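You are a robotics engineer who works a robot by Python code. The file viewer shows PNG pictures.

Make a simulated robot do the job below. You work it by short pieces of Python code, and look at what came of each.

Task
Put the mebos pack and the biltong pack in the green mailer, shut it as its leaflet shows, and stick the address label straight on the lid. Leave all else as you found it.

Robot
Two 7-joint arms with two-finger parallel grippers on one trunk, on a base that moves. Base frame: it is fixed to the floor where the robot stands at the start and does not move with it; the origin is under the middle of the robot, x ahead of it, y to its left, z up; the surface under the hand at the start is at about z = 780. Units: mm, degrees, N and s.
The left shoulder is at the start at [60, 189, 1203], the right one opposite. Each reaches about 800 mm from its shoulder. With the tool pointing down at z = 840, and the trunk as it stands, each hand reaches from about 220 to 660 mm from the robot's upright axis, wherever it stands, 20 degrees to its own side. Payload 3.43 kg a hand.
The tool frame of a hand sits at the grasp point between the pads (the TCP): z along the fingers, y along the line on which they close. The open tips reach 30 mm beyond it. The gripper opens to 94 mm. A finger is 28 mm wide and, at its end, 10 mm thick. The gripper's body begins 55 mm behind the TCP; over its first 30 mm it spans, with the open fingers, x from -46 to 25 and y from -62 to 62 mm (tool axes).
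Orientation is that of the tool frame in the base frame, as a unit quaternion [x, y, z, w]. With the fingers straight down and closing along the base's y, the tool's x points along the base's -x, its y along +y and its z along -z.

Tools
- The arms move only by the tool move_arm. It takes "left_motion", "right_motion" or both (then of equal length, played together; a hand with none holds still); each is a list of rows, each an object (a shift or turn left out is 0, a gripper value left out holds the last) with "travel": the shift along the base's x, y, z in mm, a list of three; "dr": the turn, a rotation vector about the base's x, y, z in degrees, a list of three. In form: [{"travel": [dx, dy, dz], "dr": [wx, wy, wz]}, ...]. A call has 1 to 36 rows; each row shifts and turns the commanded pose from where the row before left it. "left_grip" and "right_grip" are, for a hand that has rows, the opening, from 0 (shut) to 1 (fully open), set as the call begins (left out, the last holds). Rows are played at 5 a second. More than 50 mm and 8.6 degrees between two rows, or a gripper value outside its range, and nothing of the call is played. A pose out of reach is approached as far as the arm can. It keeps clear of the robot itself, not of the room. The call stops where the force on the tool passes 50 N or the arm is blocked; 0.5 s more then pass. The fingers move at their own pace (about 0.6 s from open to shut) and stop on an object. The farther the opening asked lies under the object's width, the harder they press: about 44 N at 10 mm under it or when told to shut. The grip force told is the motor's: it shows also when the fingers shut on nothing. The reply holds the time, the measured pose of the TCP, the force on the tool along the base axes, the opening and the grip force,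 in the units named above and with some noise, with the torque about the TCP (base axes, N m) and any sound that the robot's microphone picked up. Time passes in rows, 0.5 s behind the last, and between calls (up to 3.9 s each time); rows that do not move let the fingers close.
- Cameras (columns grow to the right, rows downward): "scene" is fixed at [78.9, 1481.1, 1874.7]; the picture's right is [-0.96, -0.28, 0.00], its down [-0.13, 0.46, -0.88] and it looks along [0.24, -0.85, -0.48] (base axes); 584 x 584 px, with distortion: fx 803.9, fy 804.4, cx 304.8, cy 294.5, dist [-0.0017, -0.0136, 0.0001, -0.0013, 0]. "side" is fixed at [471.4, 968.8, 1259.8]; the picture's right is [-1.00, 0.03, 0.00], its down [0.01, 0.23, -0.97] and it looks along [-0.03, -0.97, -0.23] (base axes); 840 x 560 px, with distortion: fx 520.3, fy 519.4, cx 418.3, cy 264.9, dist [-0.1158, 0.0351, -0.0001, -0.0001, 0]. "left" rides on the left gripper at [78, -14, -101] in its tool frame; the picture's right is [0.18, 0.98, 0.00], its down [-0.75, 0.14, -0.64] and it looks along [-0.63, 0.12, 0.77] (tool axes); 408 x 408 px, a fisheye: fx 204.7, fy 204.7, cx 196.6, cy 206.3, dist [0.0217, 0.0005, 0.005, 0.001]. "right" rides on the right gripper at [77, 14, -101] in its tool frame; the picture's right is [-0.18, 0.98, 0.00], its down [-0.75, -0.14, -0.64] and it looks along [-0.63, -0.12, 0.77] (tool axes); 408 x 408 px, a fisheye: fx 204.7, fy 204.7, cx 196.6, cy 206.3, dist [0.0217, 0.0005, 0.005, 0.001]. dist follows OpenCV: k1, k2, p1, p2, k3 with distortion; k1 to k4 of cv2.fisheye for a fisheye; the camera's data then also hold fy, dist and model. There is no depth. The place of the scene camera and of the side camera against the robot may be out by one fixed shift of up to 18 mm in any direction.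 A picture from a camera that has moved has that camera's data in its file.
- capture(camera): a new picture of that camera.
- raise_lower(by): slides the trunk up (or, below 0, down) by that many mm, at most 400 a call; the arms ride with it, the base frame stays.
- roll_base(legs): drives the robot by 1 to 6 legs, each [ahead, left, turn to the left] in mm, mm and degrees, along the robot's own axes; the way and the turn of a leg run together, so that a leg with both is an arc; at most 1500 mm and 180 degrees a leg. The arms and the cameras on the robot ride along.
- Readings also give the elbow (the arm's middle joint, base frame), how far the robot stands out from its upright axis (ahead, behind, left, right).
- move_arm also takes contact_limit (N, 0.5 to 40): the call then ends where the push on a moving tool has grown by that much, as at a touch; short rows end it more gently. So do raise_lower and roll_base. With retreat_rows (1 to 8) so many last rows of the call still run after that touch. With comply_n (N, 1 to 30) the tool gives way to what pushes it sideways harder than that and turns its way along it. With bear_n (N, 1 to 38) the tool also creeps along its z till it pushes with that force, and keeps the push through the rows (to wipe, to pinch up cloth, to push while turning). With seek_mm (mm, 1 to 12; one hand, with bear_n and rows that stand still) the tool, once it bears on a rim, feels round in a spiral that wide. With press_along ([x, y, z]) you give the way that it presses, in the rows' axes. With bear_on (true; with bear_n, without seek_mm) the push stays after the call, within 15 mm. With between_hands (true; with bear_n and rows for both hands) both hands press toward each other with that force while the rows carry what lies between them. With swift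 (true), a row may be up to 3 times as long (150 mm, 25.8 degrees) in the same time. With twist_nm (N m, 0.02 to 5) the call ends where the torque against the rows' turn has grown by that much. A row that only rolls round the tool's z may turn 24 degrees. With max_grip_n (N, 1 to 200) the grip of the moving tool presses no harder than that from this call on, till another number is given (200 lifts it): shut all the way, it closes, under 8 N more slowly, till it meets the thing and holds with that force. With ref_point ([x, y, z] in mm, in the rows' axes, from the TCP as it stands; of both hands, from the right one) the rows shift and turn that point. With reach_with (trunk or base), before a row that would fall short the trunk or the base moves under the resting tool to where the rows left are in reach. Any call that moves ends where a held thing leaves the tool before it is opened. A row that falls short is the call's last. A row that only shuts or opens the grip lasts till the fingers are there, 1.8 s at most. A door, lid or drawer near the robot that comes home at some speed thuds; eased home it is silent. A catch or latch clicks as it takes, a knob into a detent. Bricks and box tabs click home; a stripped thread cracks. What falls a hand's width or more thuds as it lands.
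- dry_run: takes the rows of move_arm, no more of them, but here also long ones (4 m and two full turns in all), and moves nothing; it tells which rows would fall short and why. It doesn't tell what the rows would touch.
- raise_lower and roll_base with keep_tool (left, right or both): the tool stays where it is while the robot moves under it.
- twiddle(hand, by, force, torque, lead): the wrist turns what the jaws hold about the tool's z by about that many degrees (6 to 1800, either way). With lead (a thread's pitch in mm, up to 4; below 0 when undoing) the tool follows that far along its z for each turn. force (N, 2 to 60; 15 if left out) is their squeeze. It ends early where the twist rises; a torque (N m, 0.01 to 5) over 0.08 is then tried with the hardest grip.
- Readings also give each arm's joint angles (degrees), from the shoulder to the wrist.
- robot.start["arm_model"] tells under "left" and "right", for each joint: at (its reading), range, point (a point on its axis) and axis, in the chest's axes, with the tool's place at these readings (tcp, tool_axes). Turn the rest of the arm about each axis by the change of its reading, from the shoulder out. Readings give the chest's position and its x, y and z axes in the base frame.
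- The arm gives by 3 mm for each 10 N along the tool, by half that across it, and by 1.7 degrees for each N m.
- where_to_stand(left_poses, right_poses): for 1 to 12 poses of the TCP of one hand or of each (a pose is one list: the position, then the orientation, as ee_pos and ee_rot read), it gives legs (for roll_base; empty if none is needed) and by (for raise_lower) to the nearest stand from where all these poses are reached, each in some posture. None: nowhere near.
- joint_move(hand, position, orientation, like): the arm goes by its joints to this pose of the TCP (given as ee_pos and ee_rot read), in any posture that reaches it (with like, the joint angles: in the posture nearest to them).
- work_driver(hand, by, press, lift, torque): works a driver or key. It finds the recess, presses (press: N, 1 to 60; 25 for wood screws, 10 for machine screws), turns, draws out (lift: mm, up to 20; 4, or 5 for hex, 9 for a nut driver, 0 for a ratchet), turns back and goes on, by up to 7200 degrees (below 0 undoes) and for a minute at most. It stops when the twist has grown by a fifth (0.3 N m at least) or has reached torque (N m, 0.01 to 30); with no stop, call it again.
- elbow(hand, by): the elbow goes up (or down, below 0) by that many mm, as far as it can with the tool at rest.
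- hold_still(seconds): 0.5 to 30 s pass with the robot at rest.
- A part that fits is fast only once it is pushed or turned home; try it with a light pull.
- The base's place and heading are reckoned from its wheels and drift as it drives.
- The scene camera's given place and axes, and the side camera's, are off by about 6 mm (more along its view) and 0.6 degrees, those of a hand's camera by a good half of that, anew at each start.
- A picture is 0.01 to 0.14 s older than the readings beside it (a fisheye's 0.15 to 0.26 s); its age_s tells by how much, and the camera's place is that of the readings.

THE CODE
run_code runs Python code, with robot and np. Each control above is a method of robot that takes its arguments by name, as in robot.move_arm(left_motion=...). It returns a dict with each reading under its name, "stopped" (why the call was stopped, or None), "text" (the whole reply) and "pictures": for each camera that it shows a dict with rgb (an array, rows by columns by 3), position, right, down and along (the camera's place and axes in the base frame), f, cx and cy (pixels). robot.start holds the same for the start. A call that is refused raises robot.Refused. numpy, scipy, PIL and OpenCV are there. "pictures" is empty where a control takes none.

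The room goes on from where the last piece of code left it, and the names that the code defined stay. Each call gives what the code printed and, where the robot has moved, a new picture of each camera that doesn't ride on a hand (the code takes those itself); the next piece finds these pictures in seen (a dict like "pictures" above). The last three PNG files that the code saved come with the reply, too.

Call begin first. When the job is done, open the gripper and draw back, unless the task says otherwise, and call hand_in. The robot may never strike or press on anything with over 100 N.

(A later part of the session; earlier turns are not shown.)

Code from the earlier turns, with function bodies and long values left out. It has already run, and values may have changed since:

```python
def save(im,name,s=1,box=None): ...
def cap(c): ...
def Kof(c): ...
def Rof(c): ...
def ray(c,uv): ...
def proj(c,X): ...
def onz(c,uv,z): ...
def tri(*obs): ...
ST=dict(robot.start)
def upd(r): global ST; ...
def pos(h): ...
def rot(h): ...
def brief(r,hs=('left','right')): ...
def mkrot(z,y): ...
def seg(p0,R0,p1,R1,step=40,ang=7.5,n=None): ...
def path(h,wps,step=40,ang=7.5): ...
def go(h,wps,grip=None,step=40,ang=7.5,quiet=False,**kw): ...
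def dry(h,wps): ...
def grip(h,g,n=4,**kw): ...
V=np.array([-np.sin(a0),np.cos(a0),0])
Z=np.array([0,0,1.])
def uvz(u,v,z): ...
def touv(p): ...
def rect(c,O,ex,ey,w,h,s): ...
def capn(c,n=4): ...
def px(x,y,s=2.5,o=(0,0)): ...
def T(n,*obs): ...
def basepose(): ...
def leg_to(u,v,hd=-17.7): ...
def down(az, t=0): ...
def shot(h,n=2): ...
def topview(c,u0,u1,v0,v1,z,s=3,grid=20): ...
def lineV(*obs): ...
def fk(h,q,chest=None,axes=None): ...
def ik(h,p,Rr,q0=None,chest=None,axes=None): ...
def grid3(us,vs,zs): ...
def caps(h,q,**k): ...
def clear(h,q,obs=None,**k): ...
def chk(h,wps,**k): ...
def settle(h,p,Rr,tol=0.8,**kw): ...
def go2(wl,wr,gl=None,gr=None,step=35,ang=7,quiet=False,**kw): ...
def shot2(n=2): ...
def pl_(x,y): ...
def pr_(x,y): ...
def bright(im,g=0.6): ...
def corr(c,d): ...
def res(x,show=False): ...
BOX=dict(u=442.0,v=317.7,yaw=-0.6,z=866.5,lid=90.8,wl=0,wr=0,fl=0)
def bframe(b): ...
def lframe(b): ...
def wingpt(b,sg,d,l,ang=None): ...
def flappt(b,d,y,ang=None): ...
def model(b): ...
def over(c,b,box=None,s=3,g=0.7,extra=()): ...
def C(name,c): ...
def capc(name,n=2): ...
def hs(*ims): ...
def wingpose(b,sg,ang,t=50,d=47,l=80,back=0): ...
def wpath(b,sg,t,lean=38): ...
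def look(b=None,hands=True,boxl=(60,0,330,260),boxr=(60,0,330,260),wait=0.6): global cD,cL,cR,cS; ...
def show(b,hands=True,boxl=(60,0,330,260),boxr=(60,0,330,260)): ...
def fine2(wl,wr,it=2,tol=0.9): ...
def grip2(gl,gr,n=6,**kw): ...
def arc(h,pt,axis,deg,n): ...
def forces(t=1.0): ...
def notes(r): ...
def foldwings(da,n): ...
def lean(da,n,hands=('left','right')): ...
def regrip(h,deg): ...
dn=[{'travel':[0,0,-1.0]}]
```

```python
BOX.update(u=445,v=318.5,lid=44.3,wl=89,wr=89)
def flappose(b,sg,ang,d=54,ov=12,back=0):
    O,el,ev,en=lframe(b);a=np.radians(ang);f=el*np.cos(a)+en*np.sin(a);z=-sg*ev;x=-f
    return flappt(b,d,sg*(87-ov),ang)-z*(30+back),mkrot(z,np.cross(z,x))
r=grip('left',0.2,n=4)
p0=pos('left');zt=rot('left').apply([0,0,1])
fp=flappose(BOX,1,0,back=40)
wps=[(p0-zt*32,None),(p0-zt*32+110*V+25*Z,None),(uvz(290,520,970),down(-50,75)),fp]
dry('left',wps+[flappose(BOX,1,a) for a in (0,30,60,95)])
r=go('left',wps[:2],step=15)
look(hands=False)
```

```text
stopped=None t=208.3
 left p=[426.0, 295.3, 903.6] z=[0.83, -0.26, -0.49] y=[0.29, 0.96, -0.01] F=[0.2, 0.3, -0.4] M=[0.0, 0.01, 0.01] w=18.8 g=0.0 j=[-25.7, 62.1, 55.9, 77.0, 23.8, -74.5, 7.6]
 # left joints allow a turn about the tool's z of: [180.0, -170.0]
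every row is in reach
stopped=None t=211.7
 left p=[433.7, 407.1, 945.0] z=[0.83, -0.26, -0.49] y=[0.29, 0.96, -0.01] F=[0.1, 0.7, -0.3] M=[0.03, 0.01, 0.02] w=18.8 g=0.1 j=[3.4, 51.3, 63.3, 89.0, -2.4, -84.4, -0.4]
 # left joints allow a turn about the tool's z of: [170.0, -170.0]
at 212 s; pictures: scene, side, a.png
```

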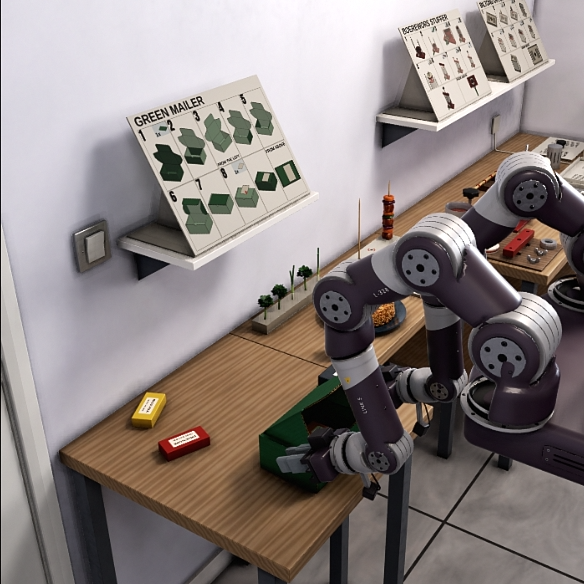

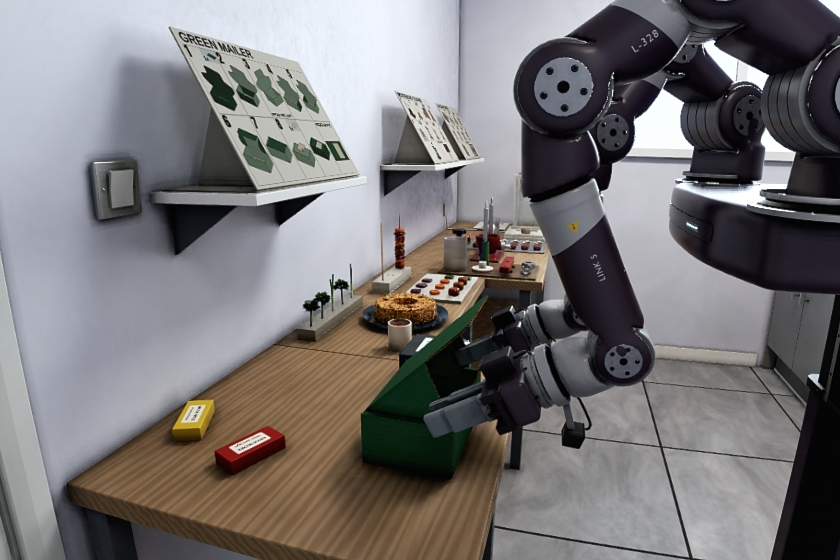

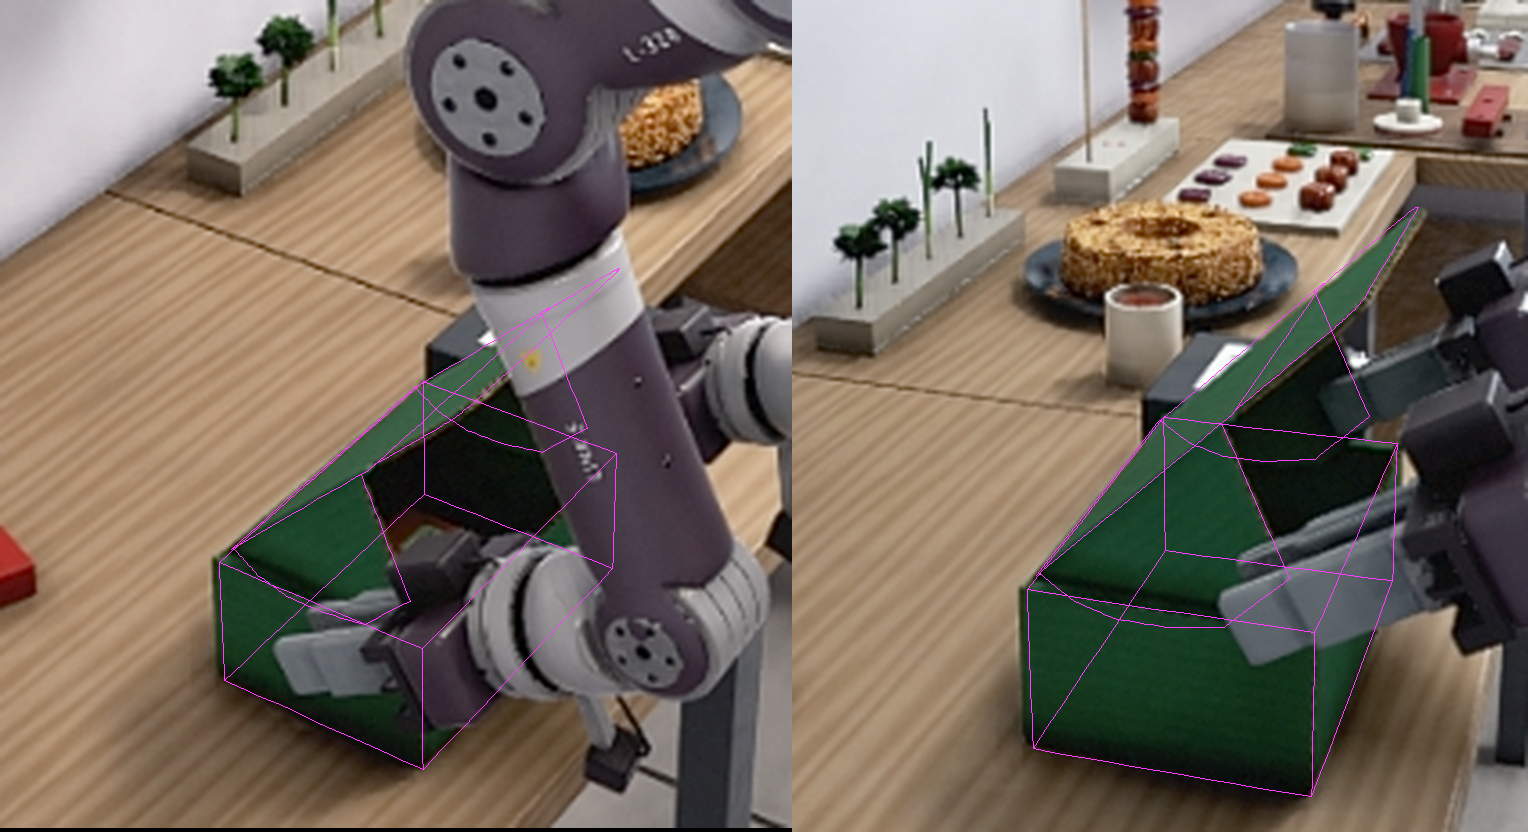

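```python
r=go('left',wps[2:],grip=0.3,step=25,ang=6)
look(boxl=(50,20,340,280),boxr=(50,0,340,260))
print(touv(pos('left')),touv(fp[0]))
```

```text
stopped=None t=216.8
 left p=[437.9, 346.8, 995.1] z=[-0.31, -0.95, -0.0] y=[0.66, -0.22, 0.72] F=[-0.1, -0.3, 0.0] M=[-0.01, 0.0, 0.01] w=28.2 g=0.0 j=[23.0, 79.0, 36.1, 44.4, -111.9, -97.9, -26.9]
 # left joints allow a turn about the tool's z of: [160.0, -200.0]
[311.9 463.7 995. ] [312.6 464.2 996.4]
at 217 s; pictures: scene, side, a.png, b.png
```

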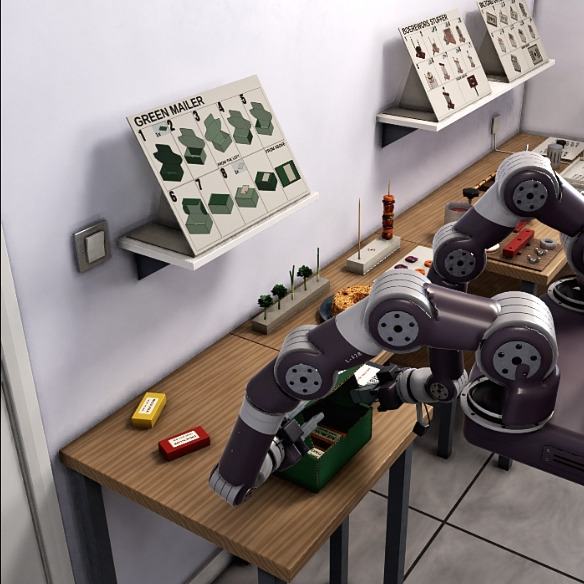

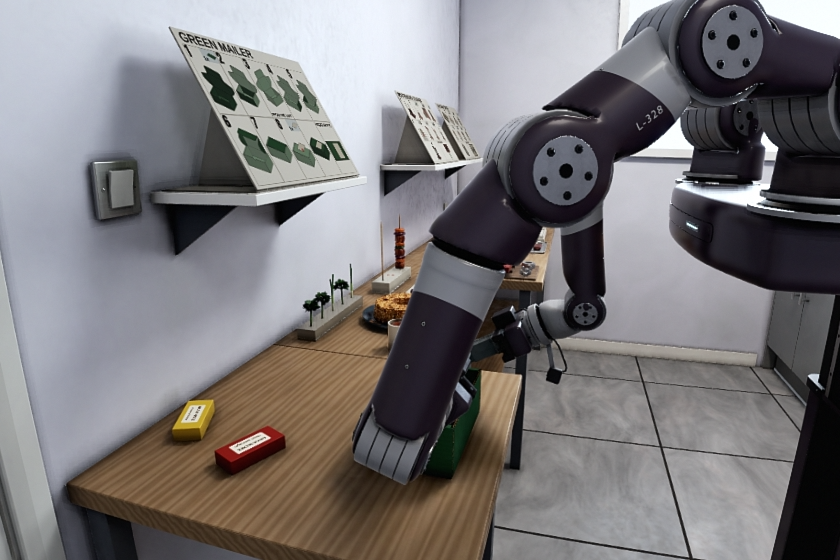

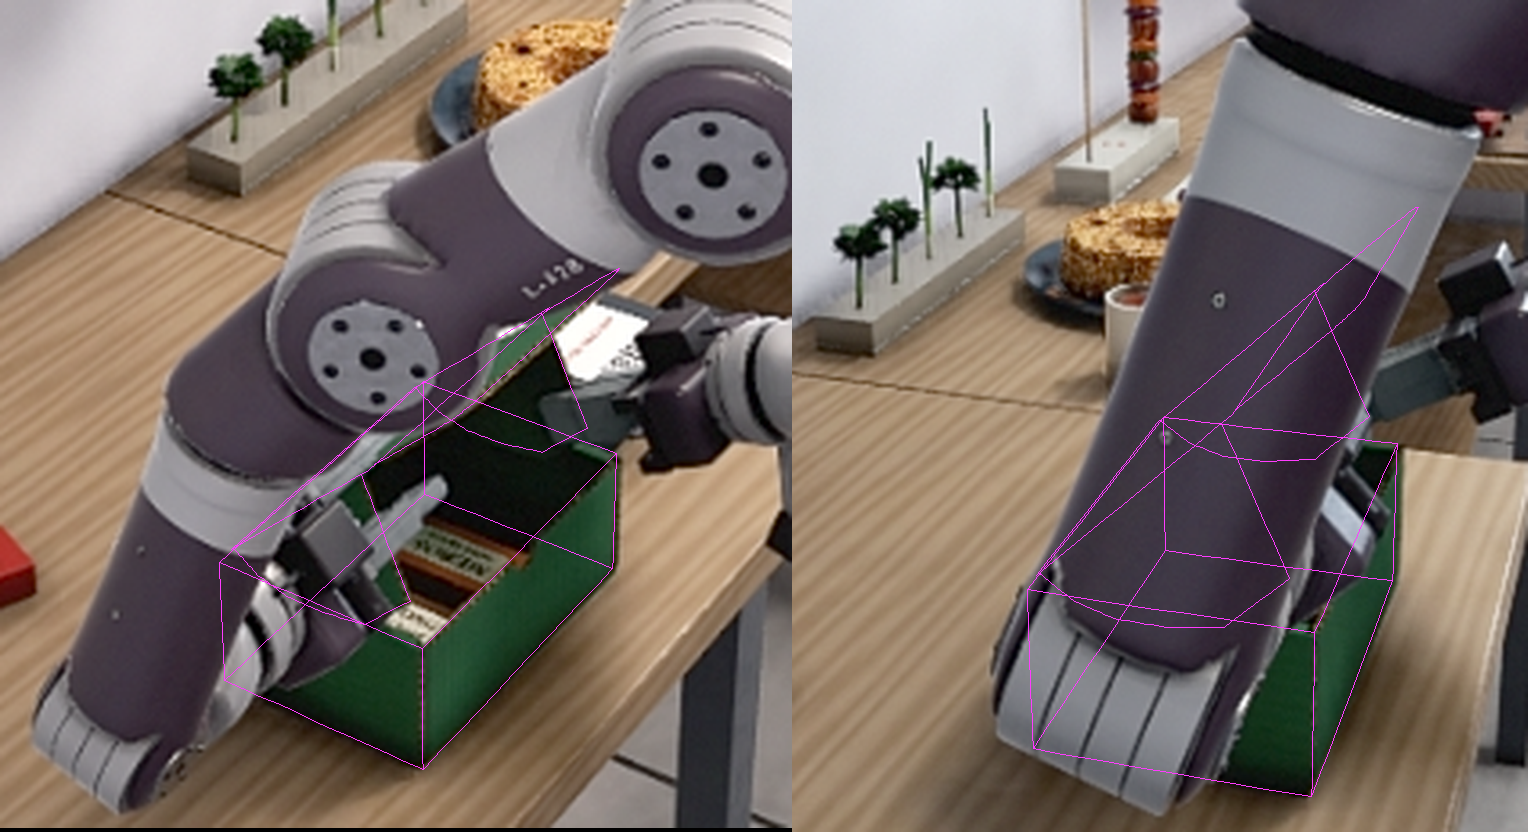

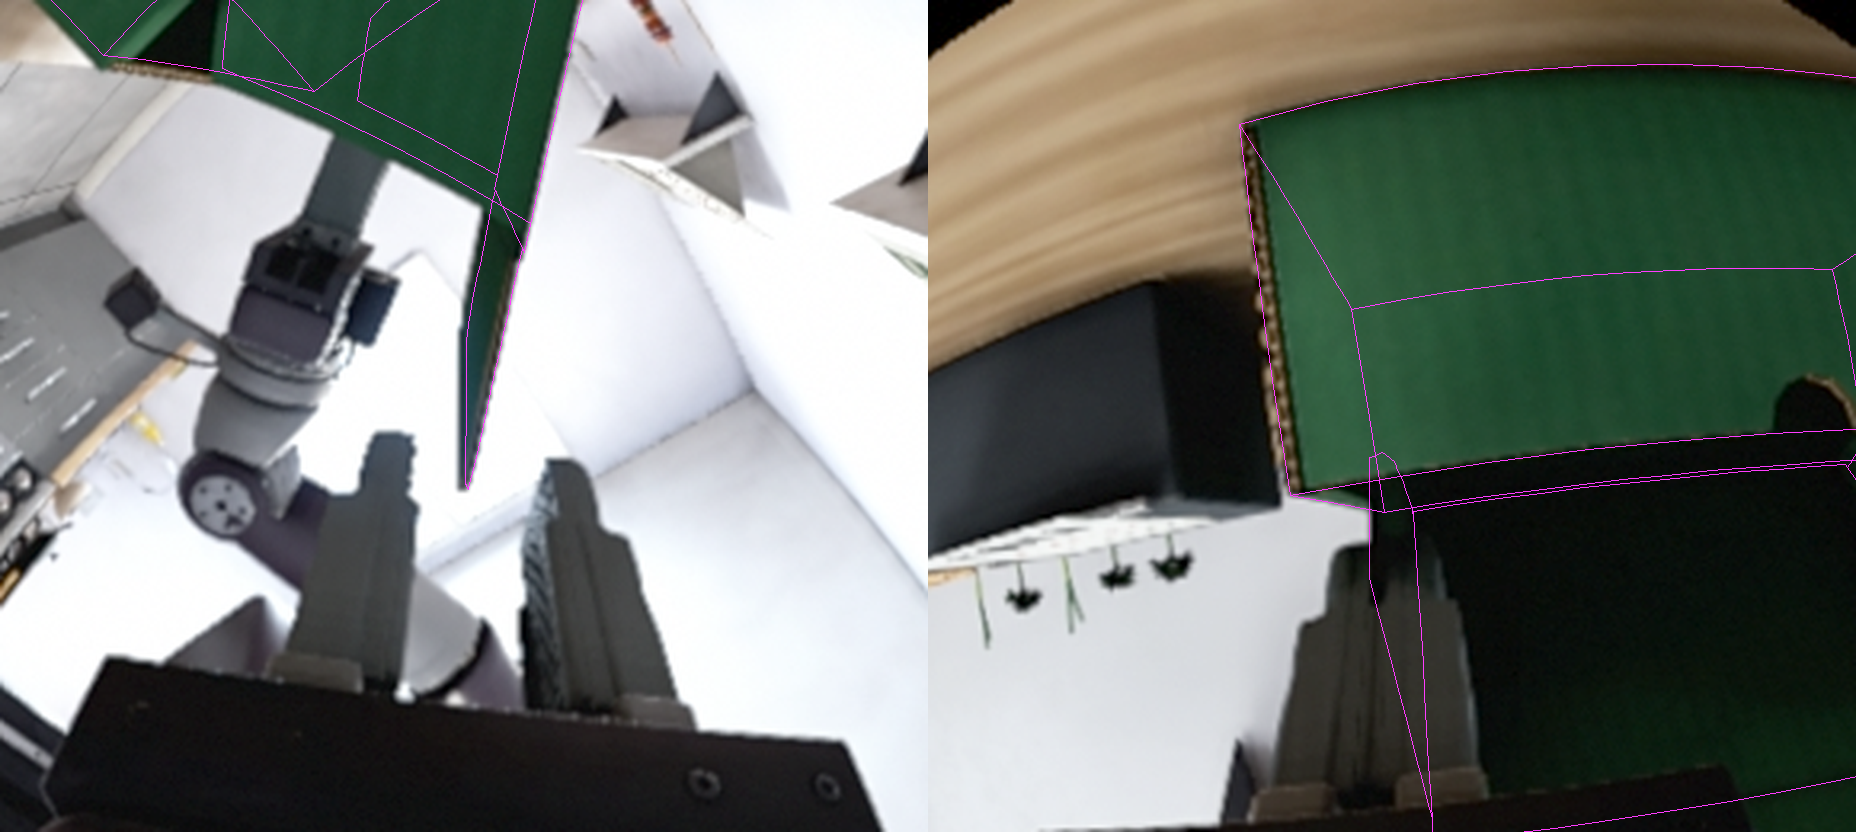

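```python
BOX['lid']=43.9
fp=flappose(BOX,1,0,d=55)
r=go('left',[fp],step=8,grip=0.2)
print(settle('left',*fp),touv(fp[0]))
r=grip('left',0,n=9,max_grip_n=20);forces()
r=grip('right',0.2,n=4)
p0=pos('right');zt=rot('right').apply([0,0,1])
r=go('right',[(p0-zt*34,None),(p0-zt*110-20*V,None)],step=12)
forces()
look(boxl=(50,20,340,280),boxr=(50,0,340,260))
```

```text
stopped=None t=218.9
 left p=[425.2, 308.4, 996.9] z=[-0.31, -0.95, 0.0] y=[0.66, -0.21, 0.72] F=[0.8, 0.3, -0.6] M=[0.02, -0.01, -0.02] w=19.0 g=0.1 j=[17.8, 76.3, 38.9, 47.4, -107.1, -95.6, -29.6]
 # left joints allow a turn about the tool's z of: [150.0, -200.0]
[311.  421.5 995.7] [310.8 424.2 996.2]
stopped=None t=222.8
 left p=[424.2, 307.4, 996.0] z=[-0.32, -0.95, -0.0] y=[0.66, -0.22, 0.72] F=[-1.1, -0.1, -0.1] M=[0.15, -0.02, -0.07] w=2.0 g=23.4 j=[17.6, 76.0, 38.9, 47.5, -107.4, -95.3, -29.4]
 # left joints allow a turn about the tool's z of: [150.0, -200.0]
   left uvz [310.7 421.8 996. ] F [-0.5 -0.8  0.6] M [0.08, -0.03, -0.07] w 2.0 23.2 j [17.6, 76.0, 38.9, 47.5, -107.4, -95.3, -29.4]
   right uvz [315.8 228.  902.3] F [ 0.2 -0.3  2.7] M [-0.07, -0.1, 0.03] w 2.0 23.4 j [-26.7, 52.4, 77.0, 57.6, 26.3, -67.4, 3.4]
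stopped=None t=225.6
 right p=[371.7, 120.7, 902.5] z=[0.82, -0.28, -0.49] y=[0.33, 0.95, 0.0] F=[-0.3, -0.5, -0.3] M=[-0.02, -0.01, -0.03] w=19.1 g=0.1 j=[-26.2, 52.3, 76.8, 57.6, 25.7, -66.9, 3.7]
 # right joints allow a turn about the tool's z of: [170.0, -180.0]
stopped=None t=228.6
 right p=[274.1, 131.7, 955.7] z=[0.82, -0.28, -0.49] y=[0.33, 0.95, 0.01] F=[-0.3, 0.3, -0.5] M=[-0.01, 0.03, -0.04] w=19.1 g=0.1 j=[-36.4, 52.7, 61.2, 99.3, 32.0, -88.4, 19.8]
 # right joints allow a turn about the tool's z of: [40.0, -190.0]
   left uvz [310.8 422.  996.1] F [-0.7  0.5  1.4] M [0.13, -0.03, -0.03] w 2.0 22.6 j [17.7, 75.1, 39.2, 48.1, -107.3, -95.2, -29.5]
   right uvz [221.3 208.8 955.4] F [-0.6 -0.1  0.3] M [0.0, 0.0, 0.04] w 19.1 0.0 j [-36.4, 52.8, 61.1, 99.3, 32.1, -88.4, 19.8]
at 230 s; pictures: scene, side, a.png, b.png
```

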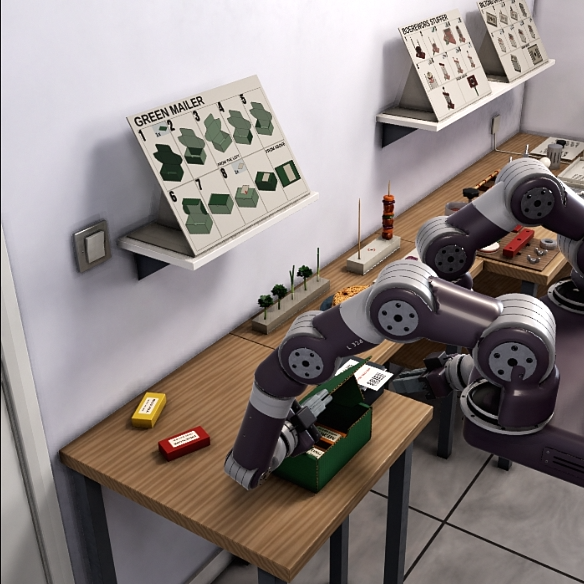

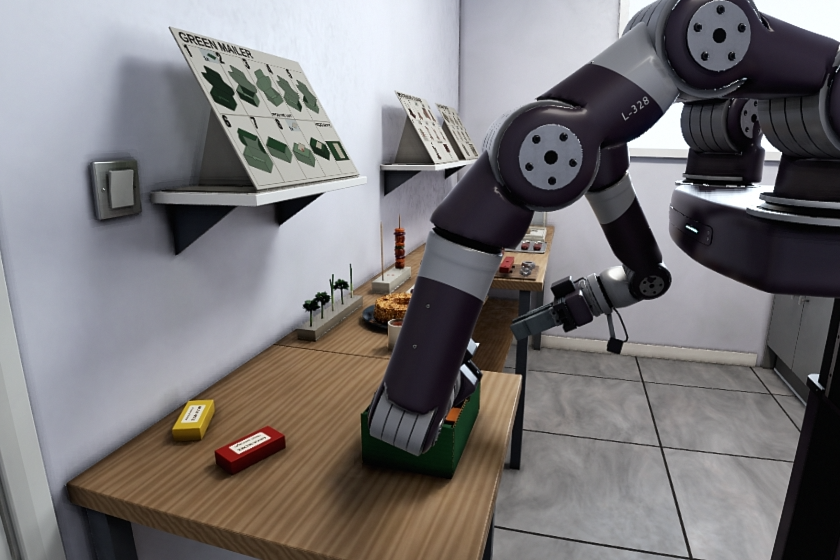

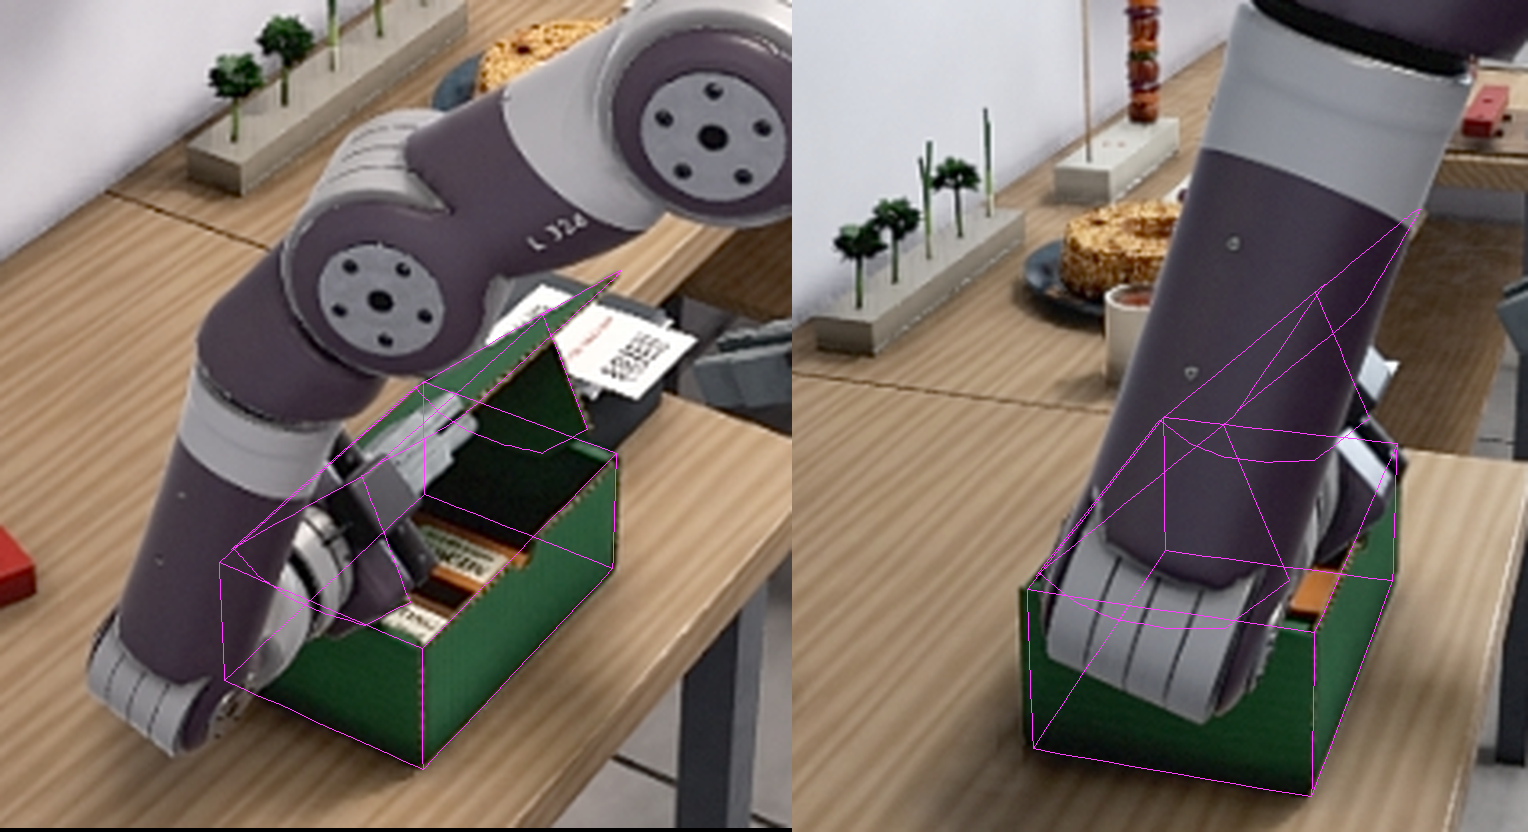

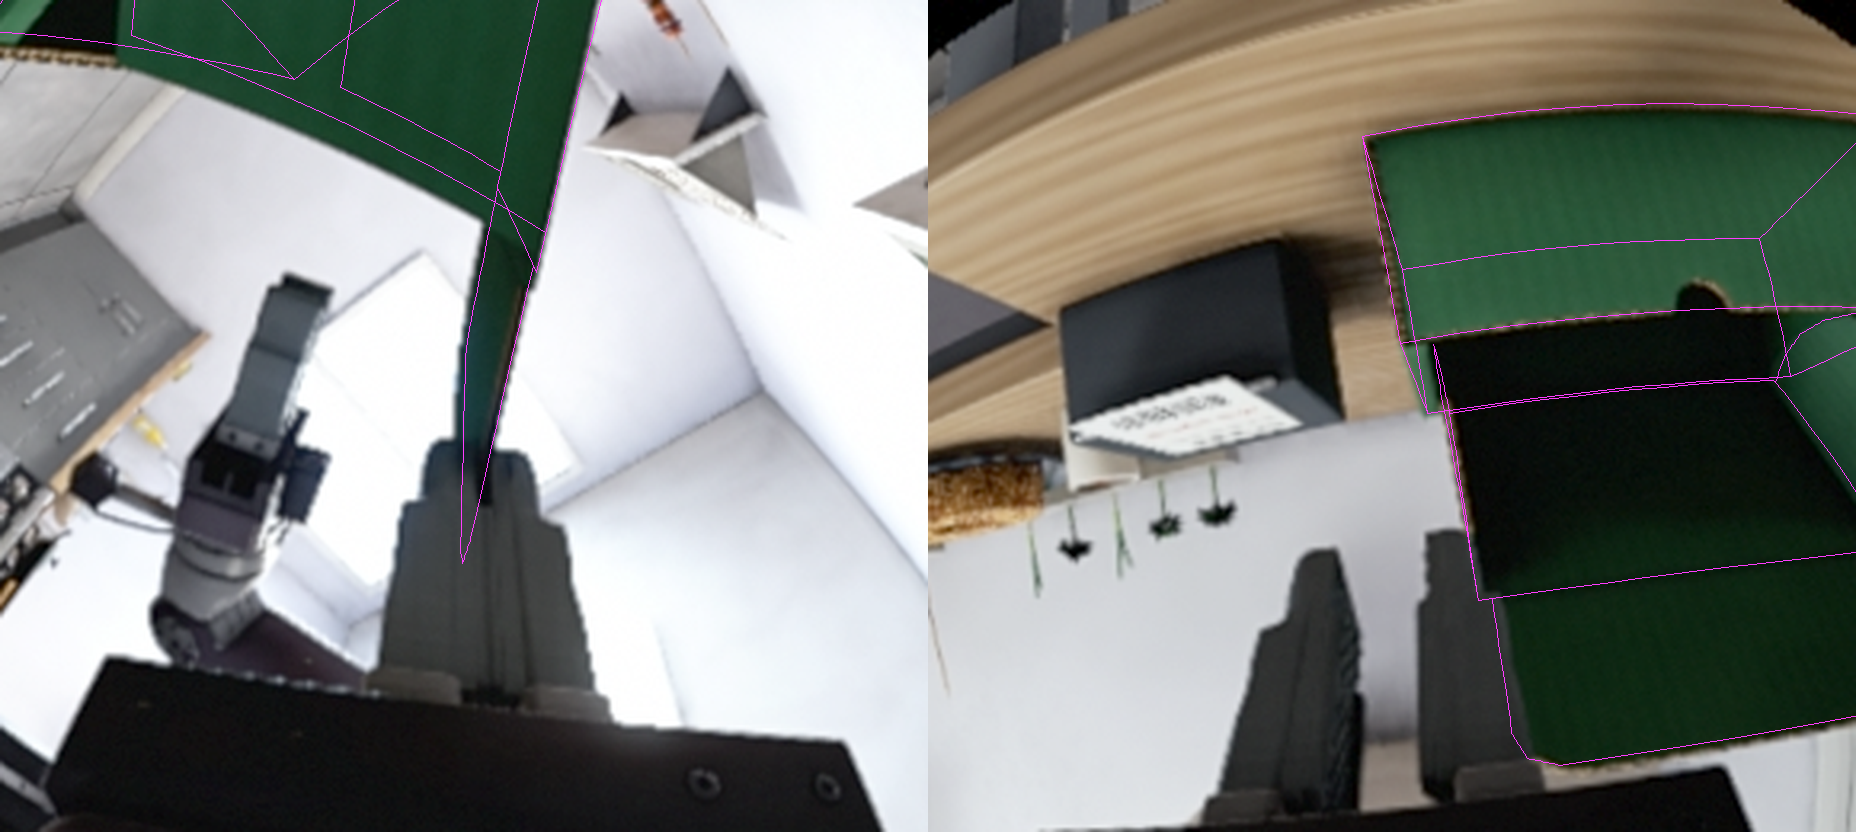

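```python
LL=133.5;WING=[(0,2),(20,6),(38,16),(56,34),(72,57),(72,100),(0,127)]
def rollflap(da,n):
    O,el,ev,en=lframe(BOX);ax=np.cross(el,en)
    r=upd(robot.move_arm(left_motion=arc('left',flappt(BOX,0,0),ax,da,n)));notes(r);BOX['fl']+=da;forces();return r
for da in (20,20,20,15,10):
    r=rollflap(da,max(3,da//4))
    if r['stopped'] or np.linalg.norm(ST['left_force'])>7:break
print(BOX)
look(boxl=(20,0,310,260),boxr=(90,0,380,260))
```

```text
left uvz [300.8 423.  980.8] F [-1.   0.8 -0.8] M [0.17, 0.23, 0.01] w 2.0 22.8 j [18.1, 76.9, 42.0, 44.1, -108.0, -95.3, -49.9]
   right uvz [221.4 208.9 955.4] F [ 0.1 -0.4 -0.1] M [0.01, -0.01, -0.02] w 19.1 0.1 j [-36.4, 52.8, 61.1, 99.3, 32.1, -88.4, 19.8]
   left uvz [295.2 423.2 963.7] F [-0.1 -0.4  0. ] M [0.06, 0.19, -0.03] w 2.0 23.0 j [18.4, 80.2, 43.5, 38.7, -108.1, -95.5, -69.2]
   right uvz [221.4 208.8 955.4] F [ 1.   0.6 -0.9] M [0.02, 0.02, 0.02] w 19.1 0.2 j [-36.4, 52.8, 61.1, 99.3, 32.1, -88.4, 19.8]
   left uvz [298.9 423.1 943.8] F [-1.1  0.2 -0.3] M [0.09, 0.2, 0.0] w 2.0 22.5 j [18.2, 85.9, 42.6, 31.3, -107.7, -96.3, -86.9]
   right uvz [221.4 208.9 955.4] F [-0.1 -0.3  0.4] M [-0.03, -0.01, -0.02] w 19.1 0.0 j [-36.4, 52.8, 61.1, 99.3, 32.1, -88.4, 19.8]
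   left uvz [303.2 423.3 932.1] F [-0.2 -0.8  0.3] M [0.13, 0.25, 0.03] w 2.0 23.1 j [18.0, 90.0, 41.4, 25.9, -107.2, -96.5, -99.2]
   right uvz [221.5 208.9 955.3] F [ 0.1 -0.2  0. ] M [0.01, 0.01, 0.01] w 19.1 0.2 j [-36.4, 52.8, 61.1, 99.3, 32.1, -88.4, 19.8]
   left uvz [308.5 422.5 923.2] F [-0.1 -0.3 -0.2] M [0.11, 0.25, 0.01] w 2.1 23.1 j [17.6, 94.0, 39.3, 21.7, -106.7, -97.3, -106.9]
   right uvz [221.5 208.8 955.3] F [-0.4 -0.4 -0.9] M [-0.03, 0.01, 0.03] w 19.1 0.0 j [-36.4, 52.8, 61.1, 99.3, 32.1, -88.4, 19.8]
{'u': 445, 'v': 318.5, 'yaw': -0.3, 'z': 866.5, 'lid': 43.9, 'wl': 89, 'wr': 89, 'fl': 85}
at 242 s; pictures: scene, side, a.png, b.png
```

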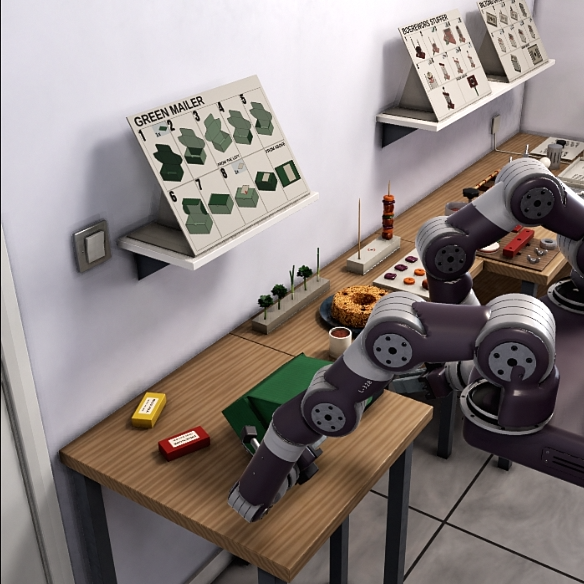

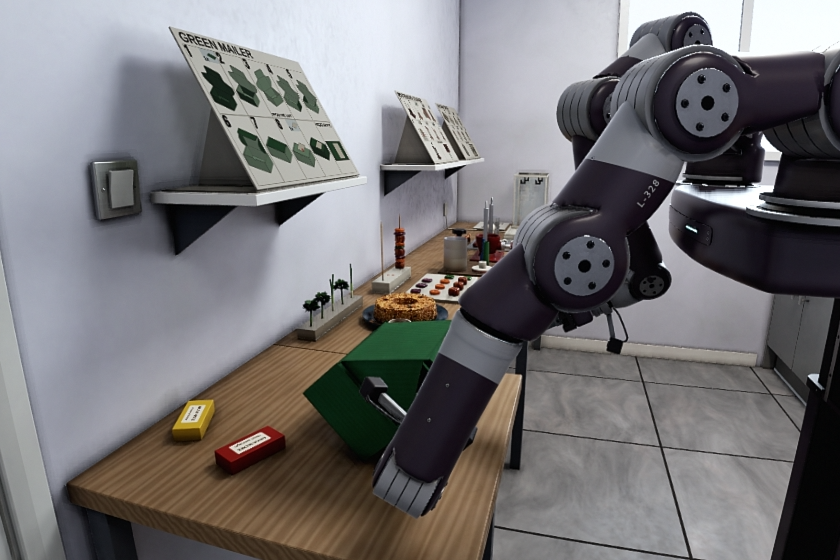

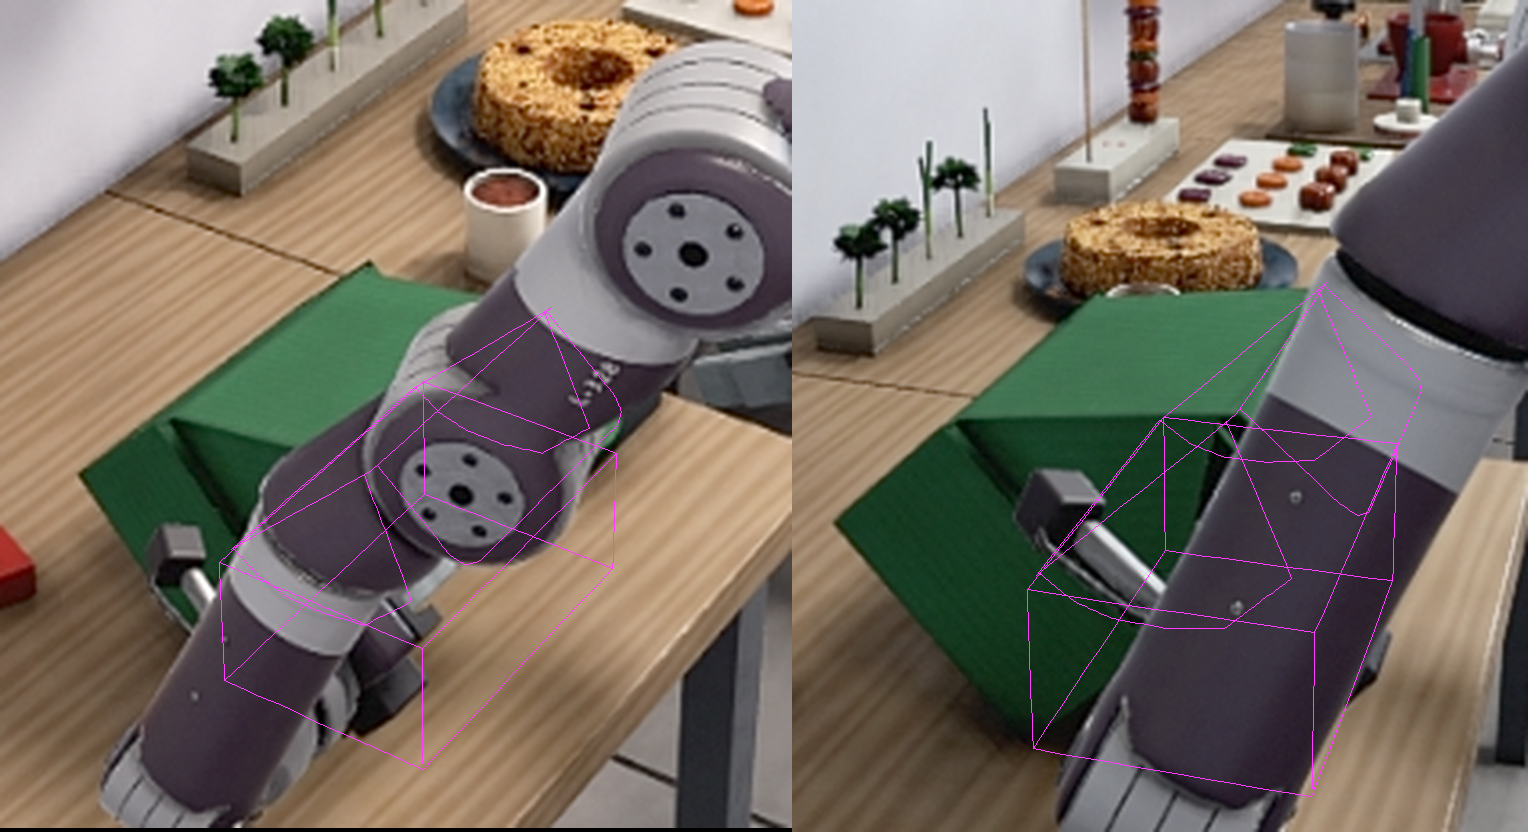

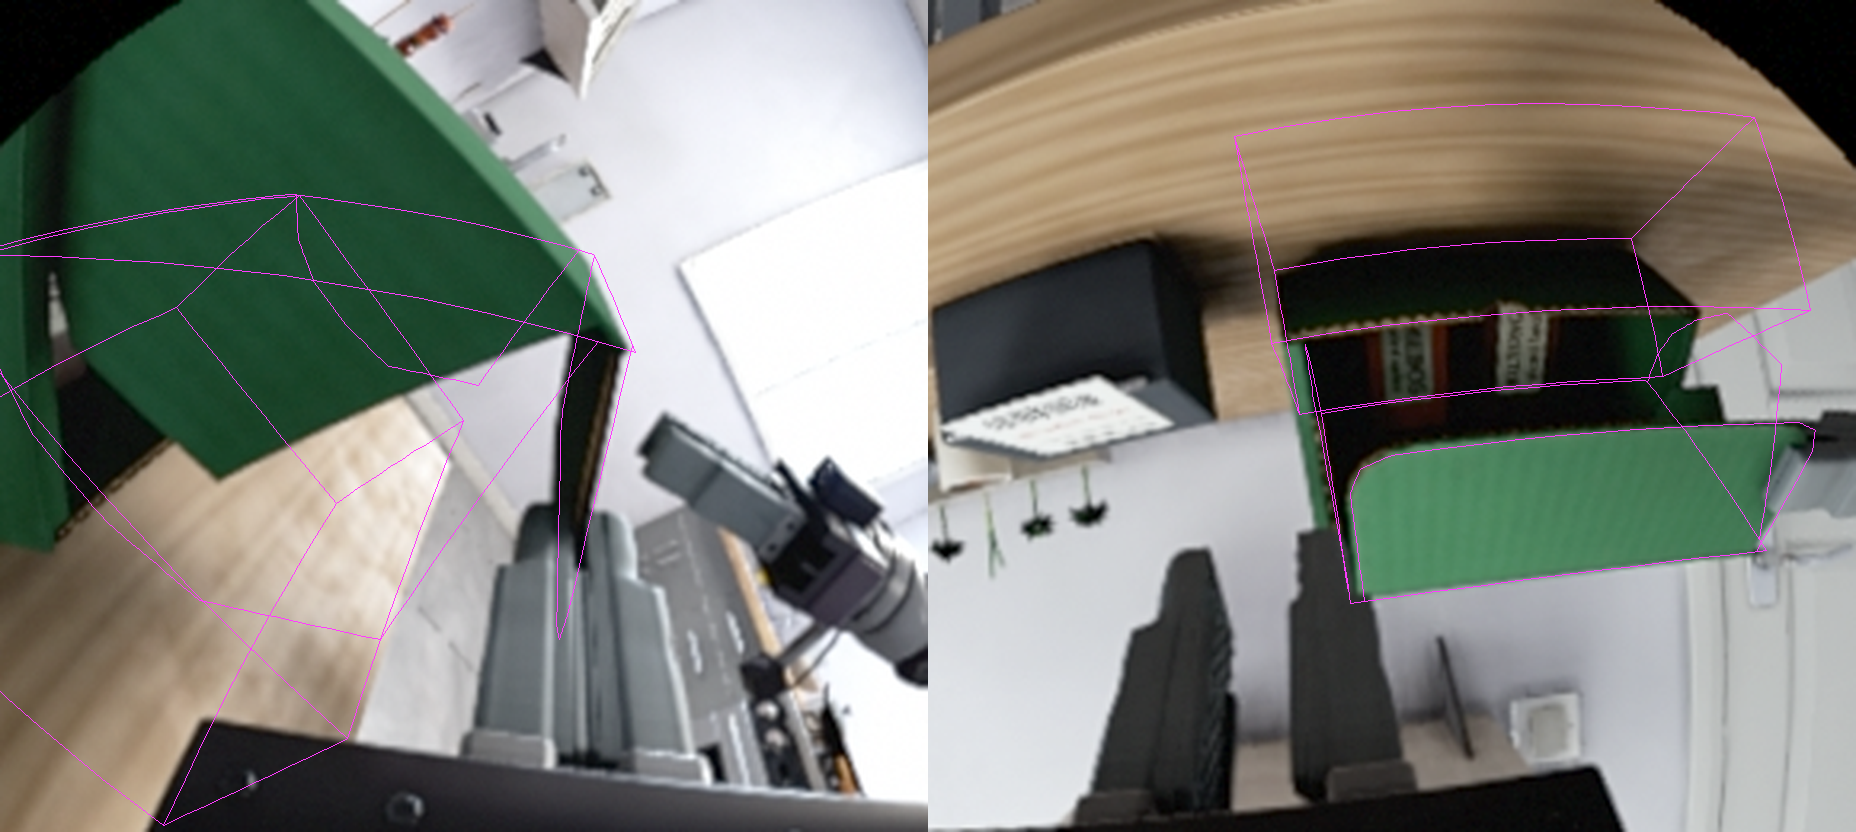

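```python
ims=[]
for da in (-12,-12,-12):
    r=rollflap(da,8)
    ims.append(over(capc('side',1),BOX,(280,270,520,500),2.6))
    if r['stopped'] or np.linalg.norm(ST['left_force'])>7:break
print(BOX)
look(boxl=(20,0,310,260),boxr=(90,0,380,260))
save(hs(*ims),'c.png')
```

```text
left uvz [301.8 424.3 932.4] F [-0.1  0.3 -0.3] M [-0.0, 0.11, 0.02] w 2.1 22.9 j [18.2, 89.9, 41.4, 26.6, -107.1, -96.8, -97.9]
   right uvz [221.4 208.9 955.4] F [0.3 0.6 0.2] M [-0.02, 0.0, 0.03] w 19.1 0.1 j [-36.4, 52.8, 61.1, 99.3, 32.1, -88.4, 19.8]
   left uvz [297.9 421.7 945.8] F [-0.4 -0.1 -0.3] M [-0.01, -0.03, 0.01] w 2.1 22.6 j [18.2, 85.7, 42.8, 31.4, -107.5, -96.2, -88.4]
   right uvz [221.3 208.8 955.4] F [-0.4  0.4  0. ] M [0.01, 0.01, -0.01] w 19.1 0.2 j [-36.4, 52.8, 61.1, 99.3, 32.0, -88.4, 19.8]
   left uvz [295.3 423.8 955.6] F [ 0.3 -0.2  1.2] M [0.05, -0.11, 0.07] w 2.1 23.2 j [18.4, 82.3, 43.4, 36.0, -107.9, -95.7, -78.2]
   right uvz [221.4 208.9 955.4] F [-0.6  0.1 -0.1] M [0.01, -0.02, 0.0] w 19.1 0.0 j [-36.4, 52.8, 61.1, 99.3, 32.0, -88.4, 19.8]
{'u': 445, 'v': 318.5, 'yaw': -0.3, 'z': 866.5, 'lid': 43.9, 'wl': 89, 'wr': 89, 'fl': 49}
at 251 s; pictures: scene, side, a.png, b.png, c.png
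```

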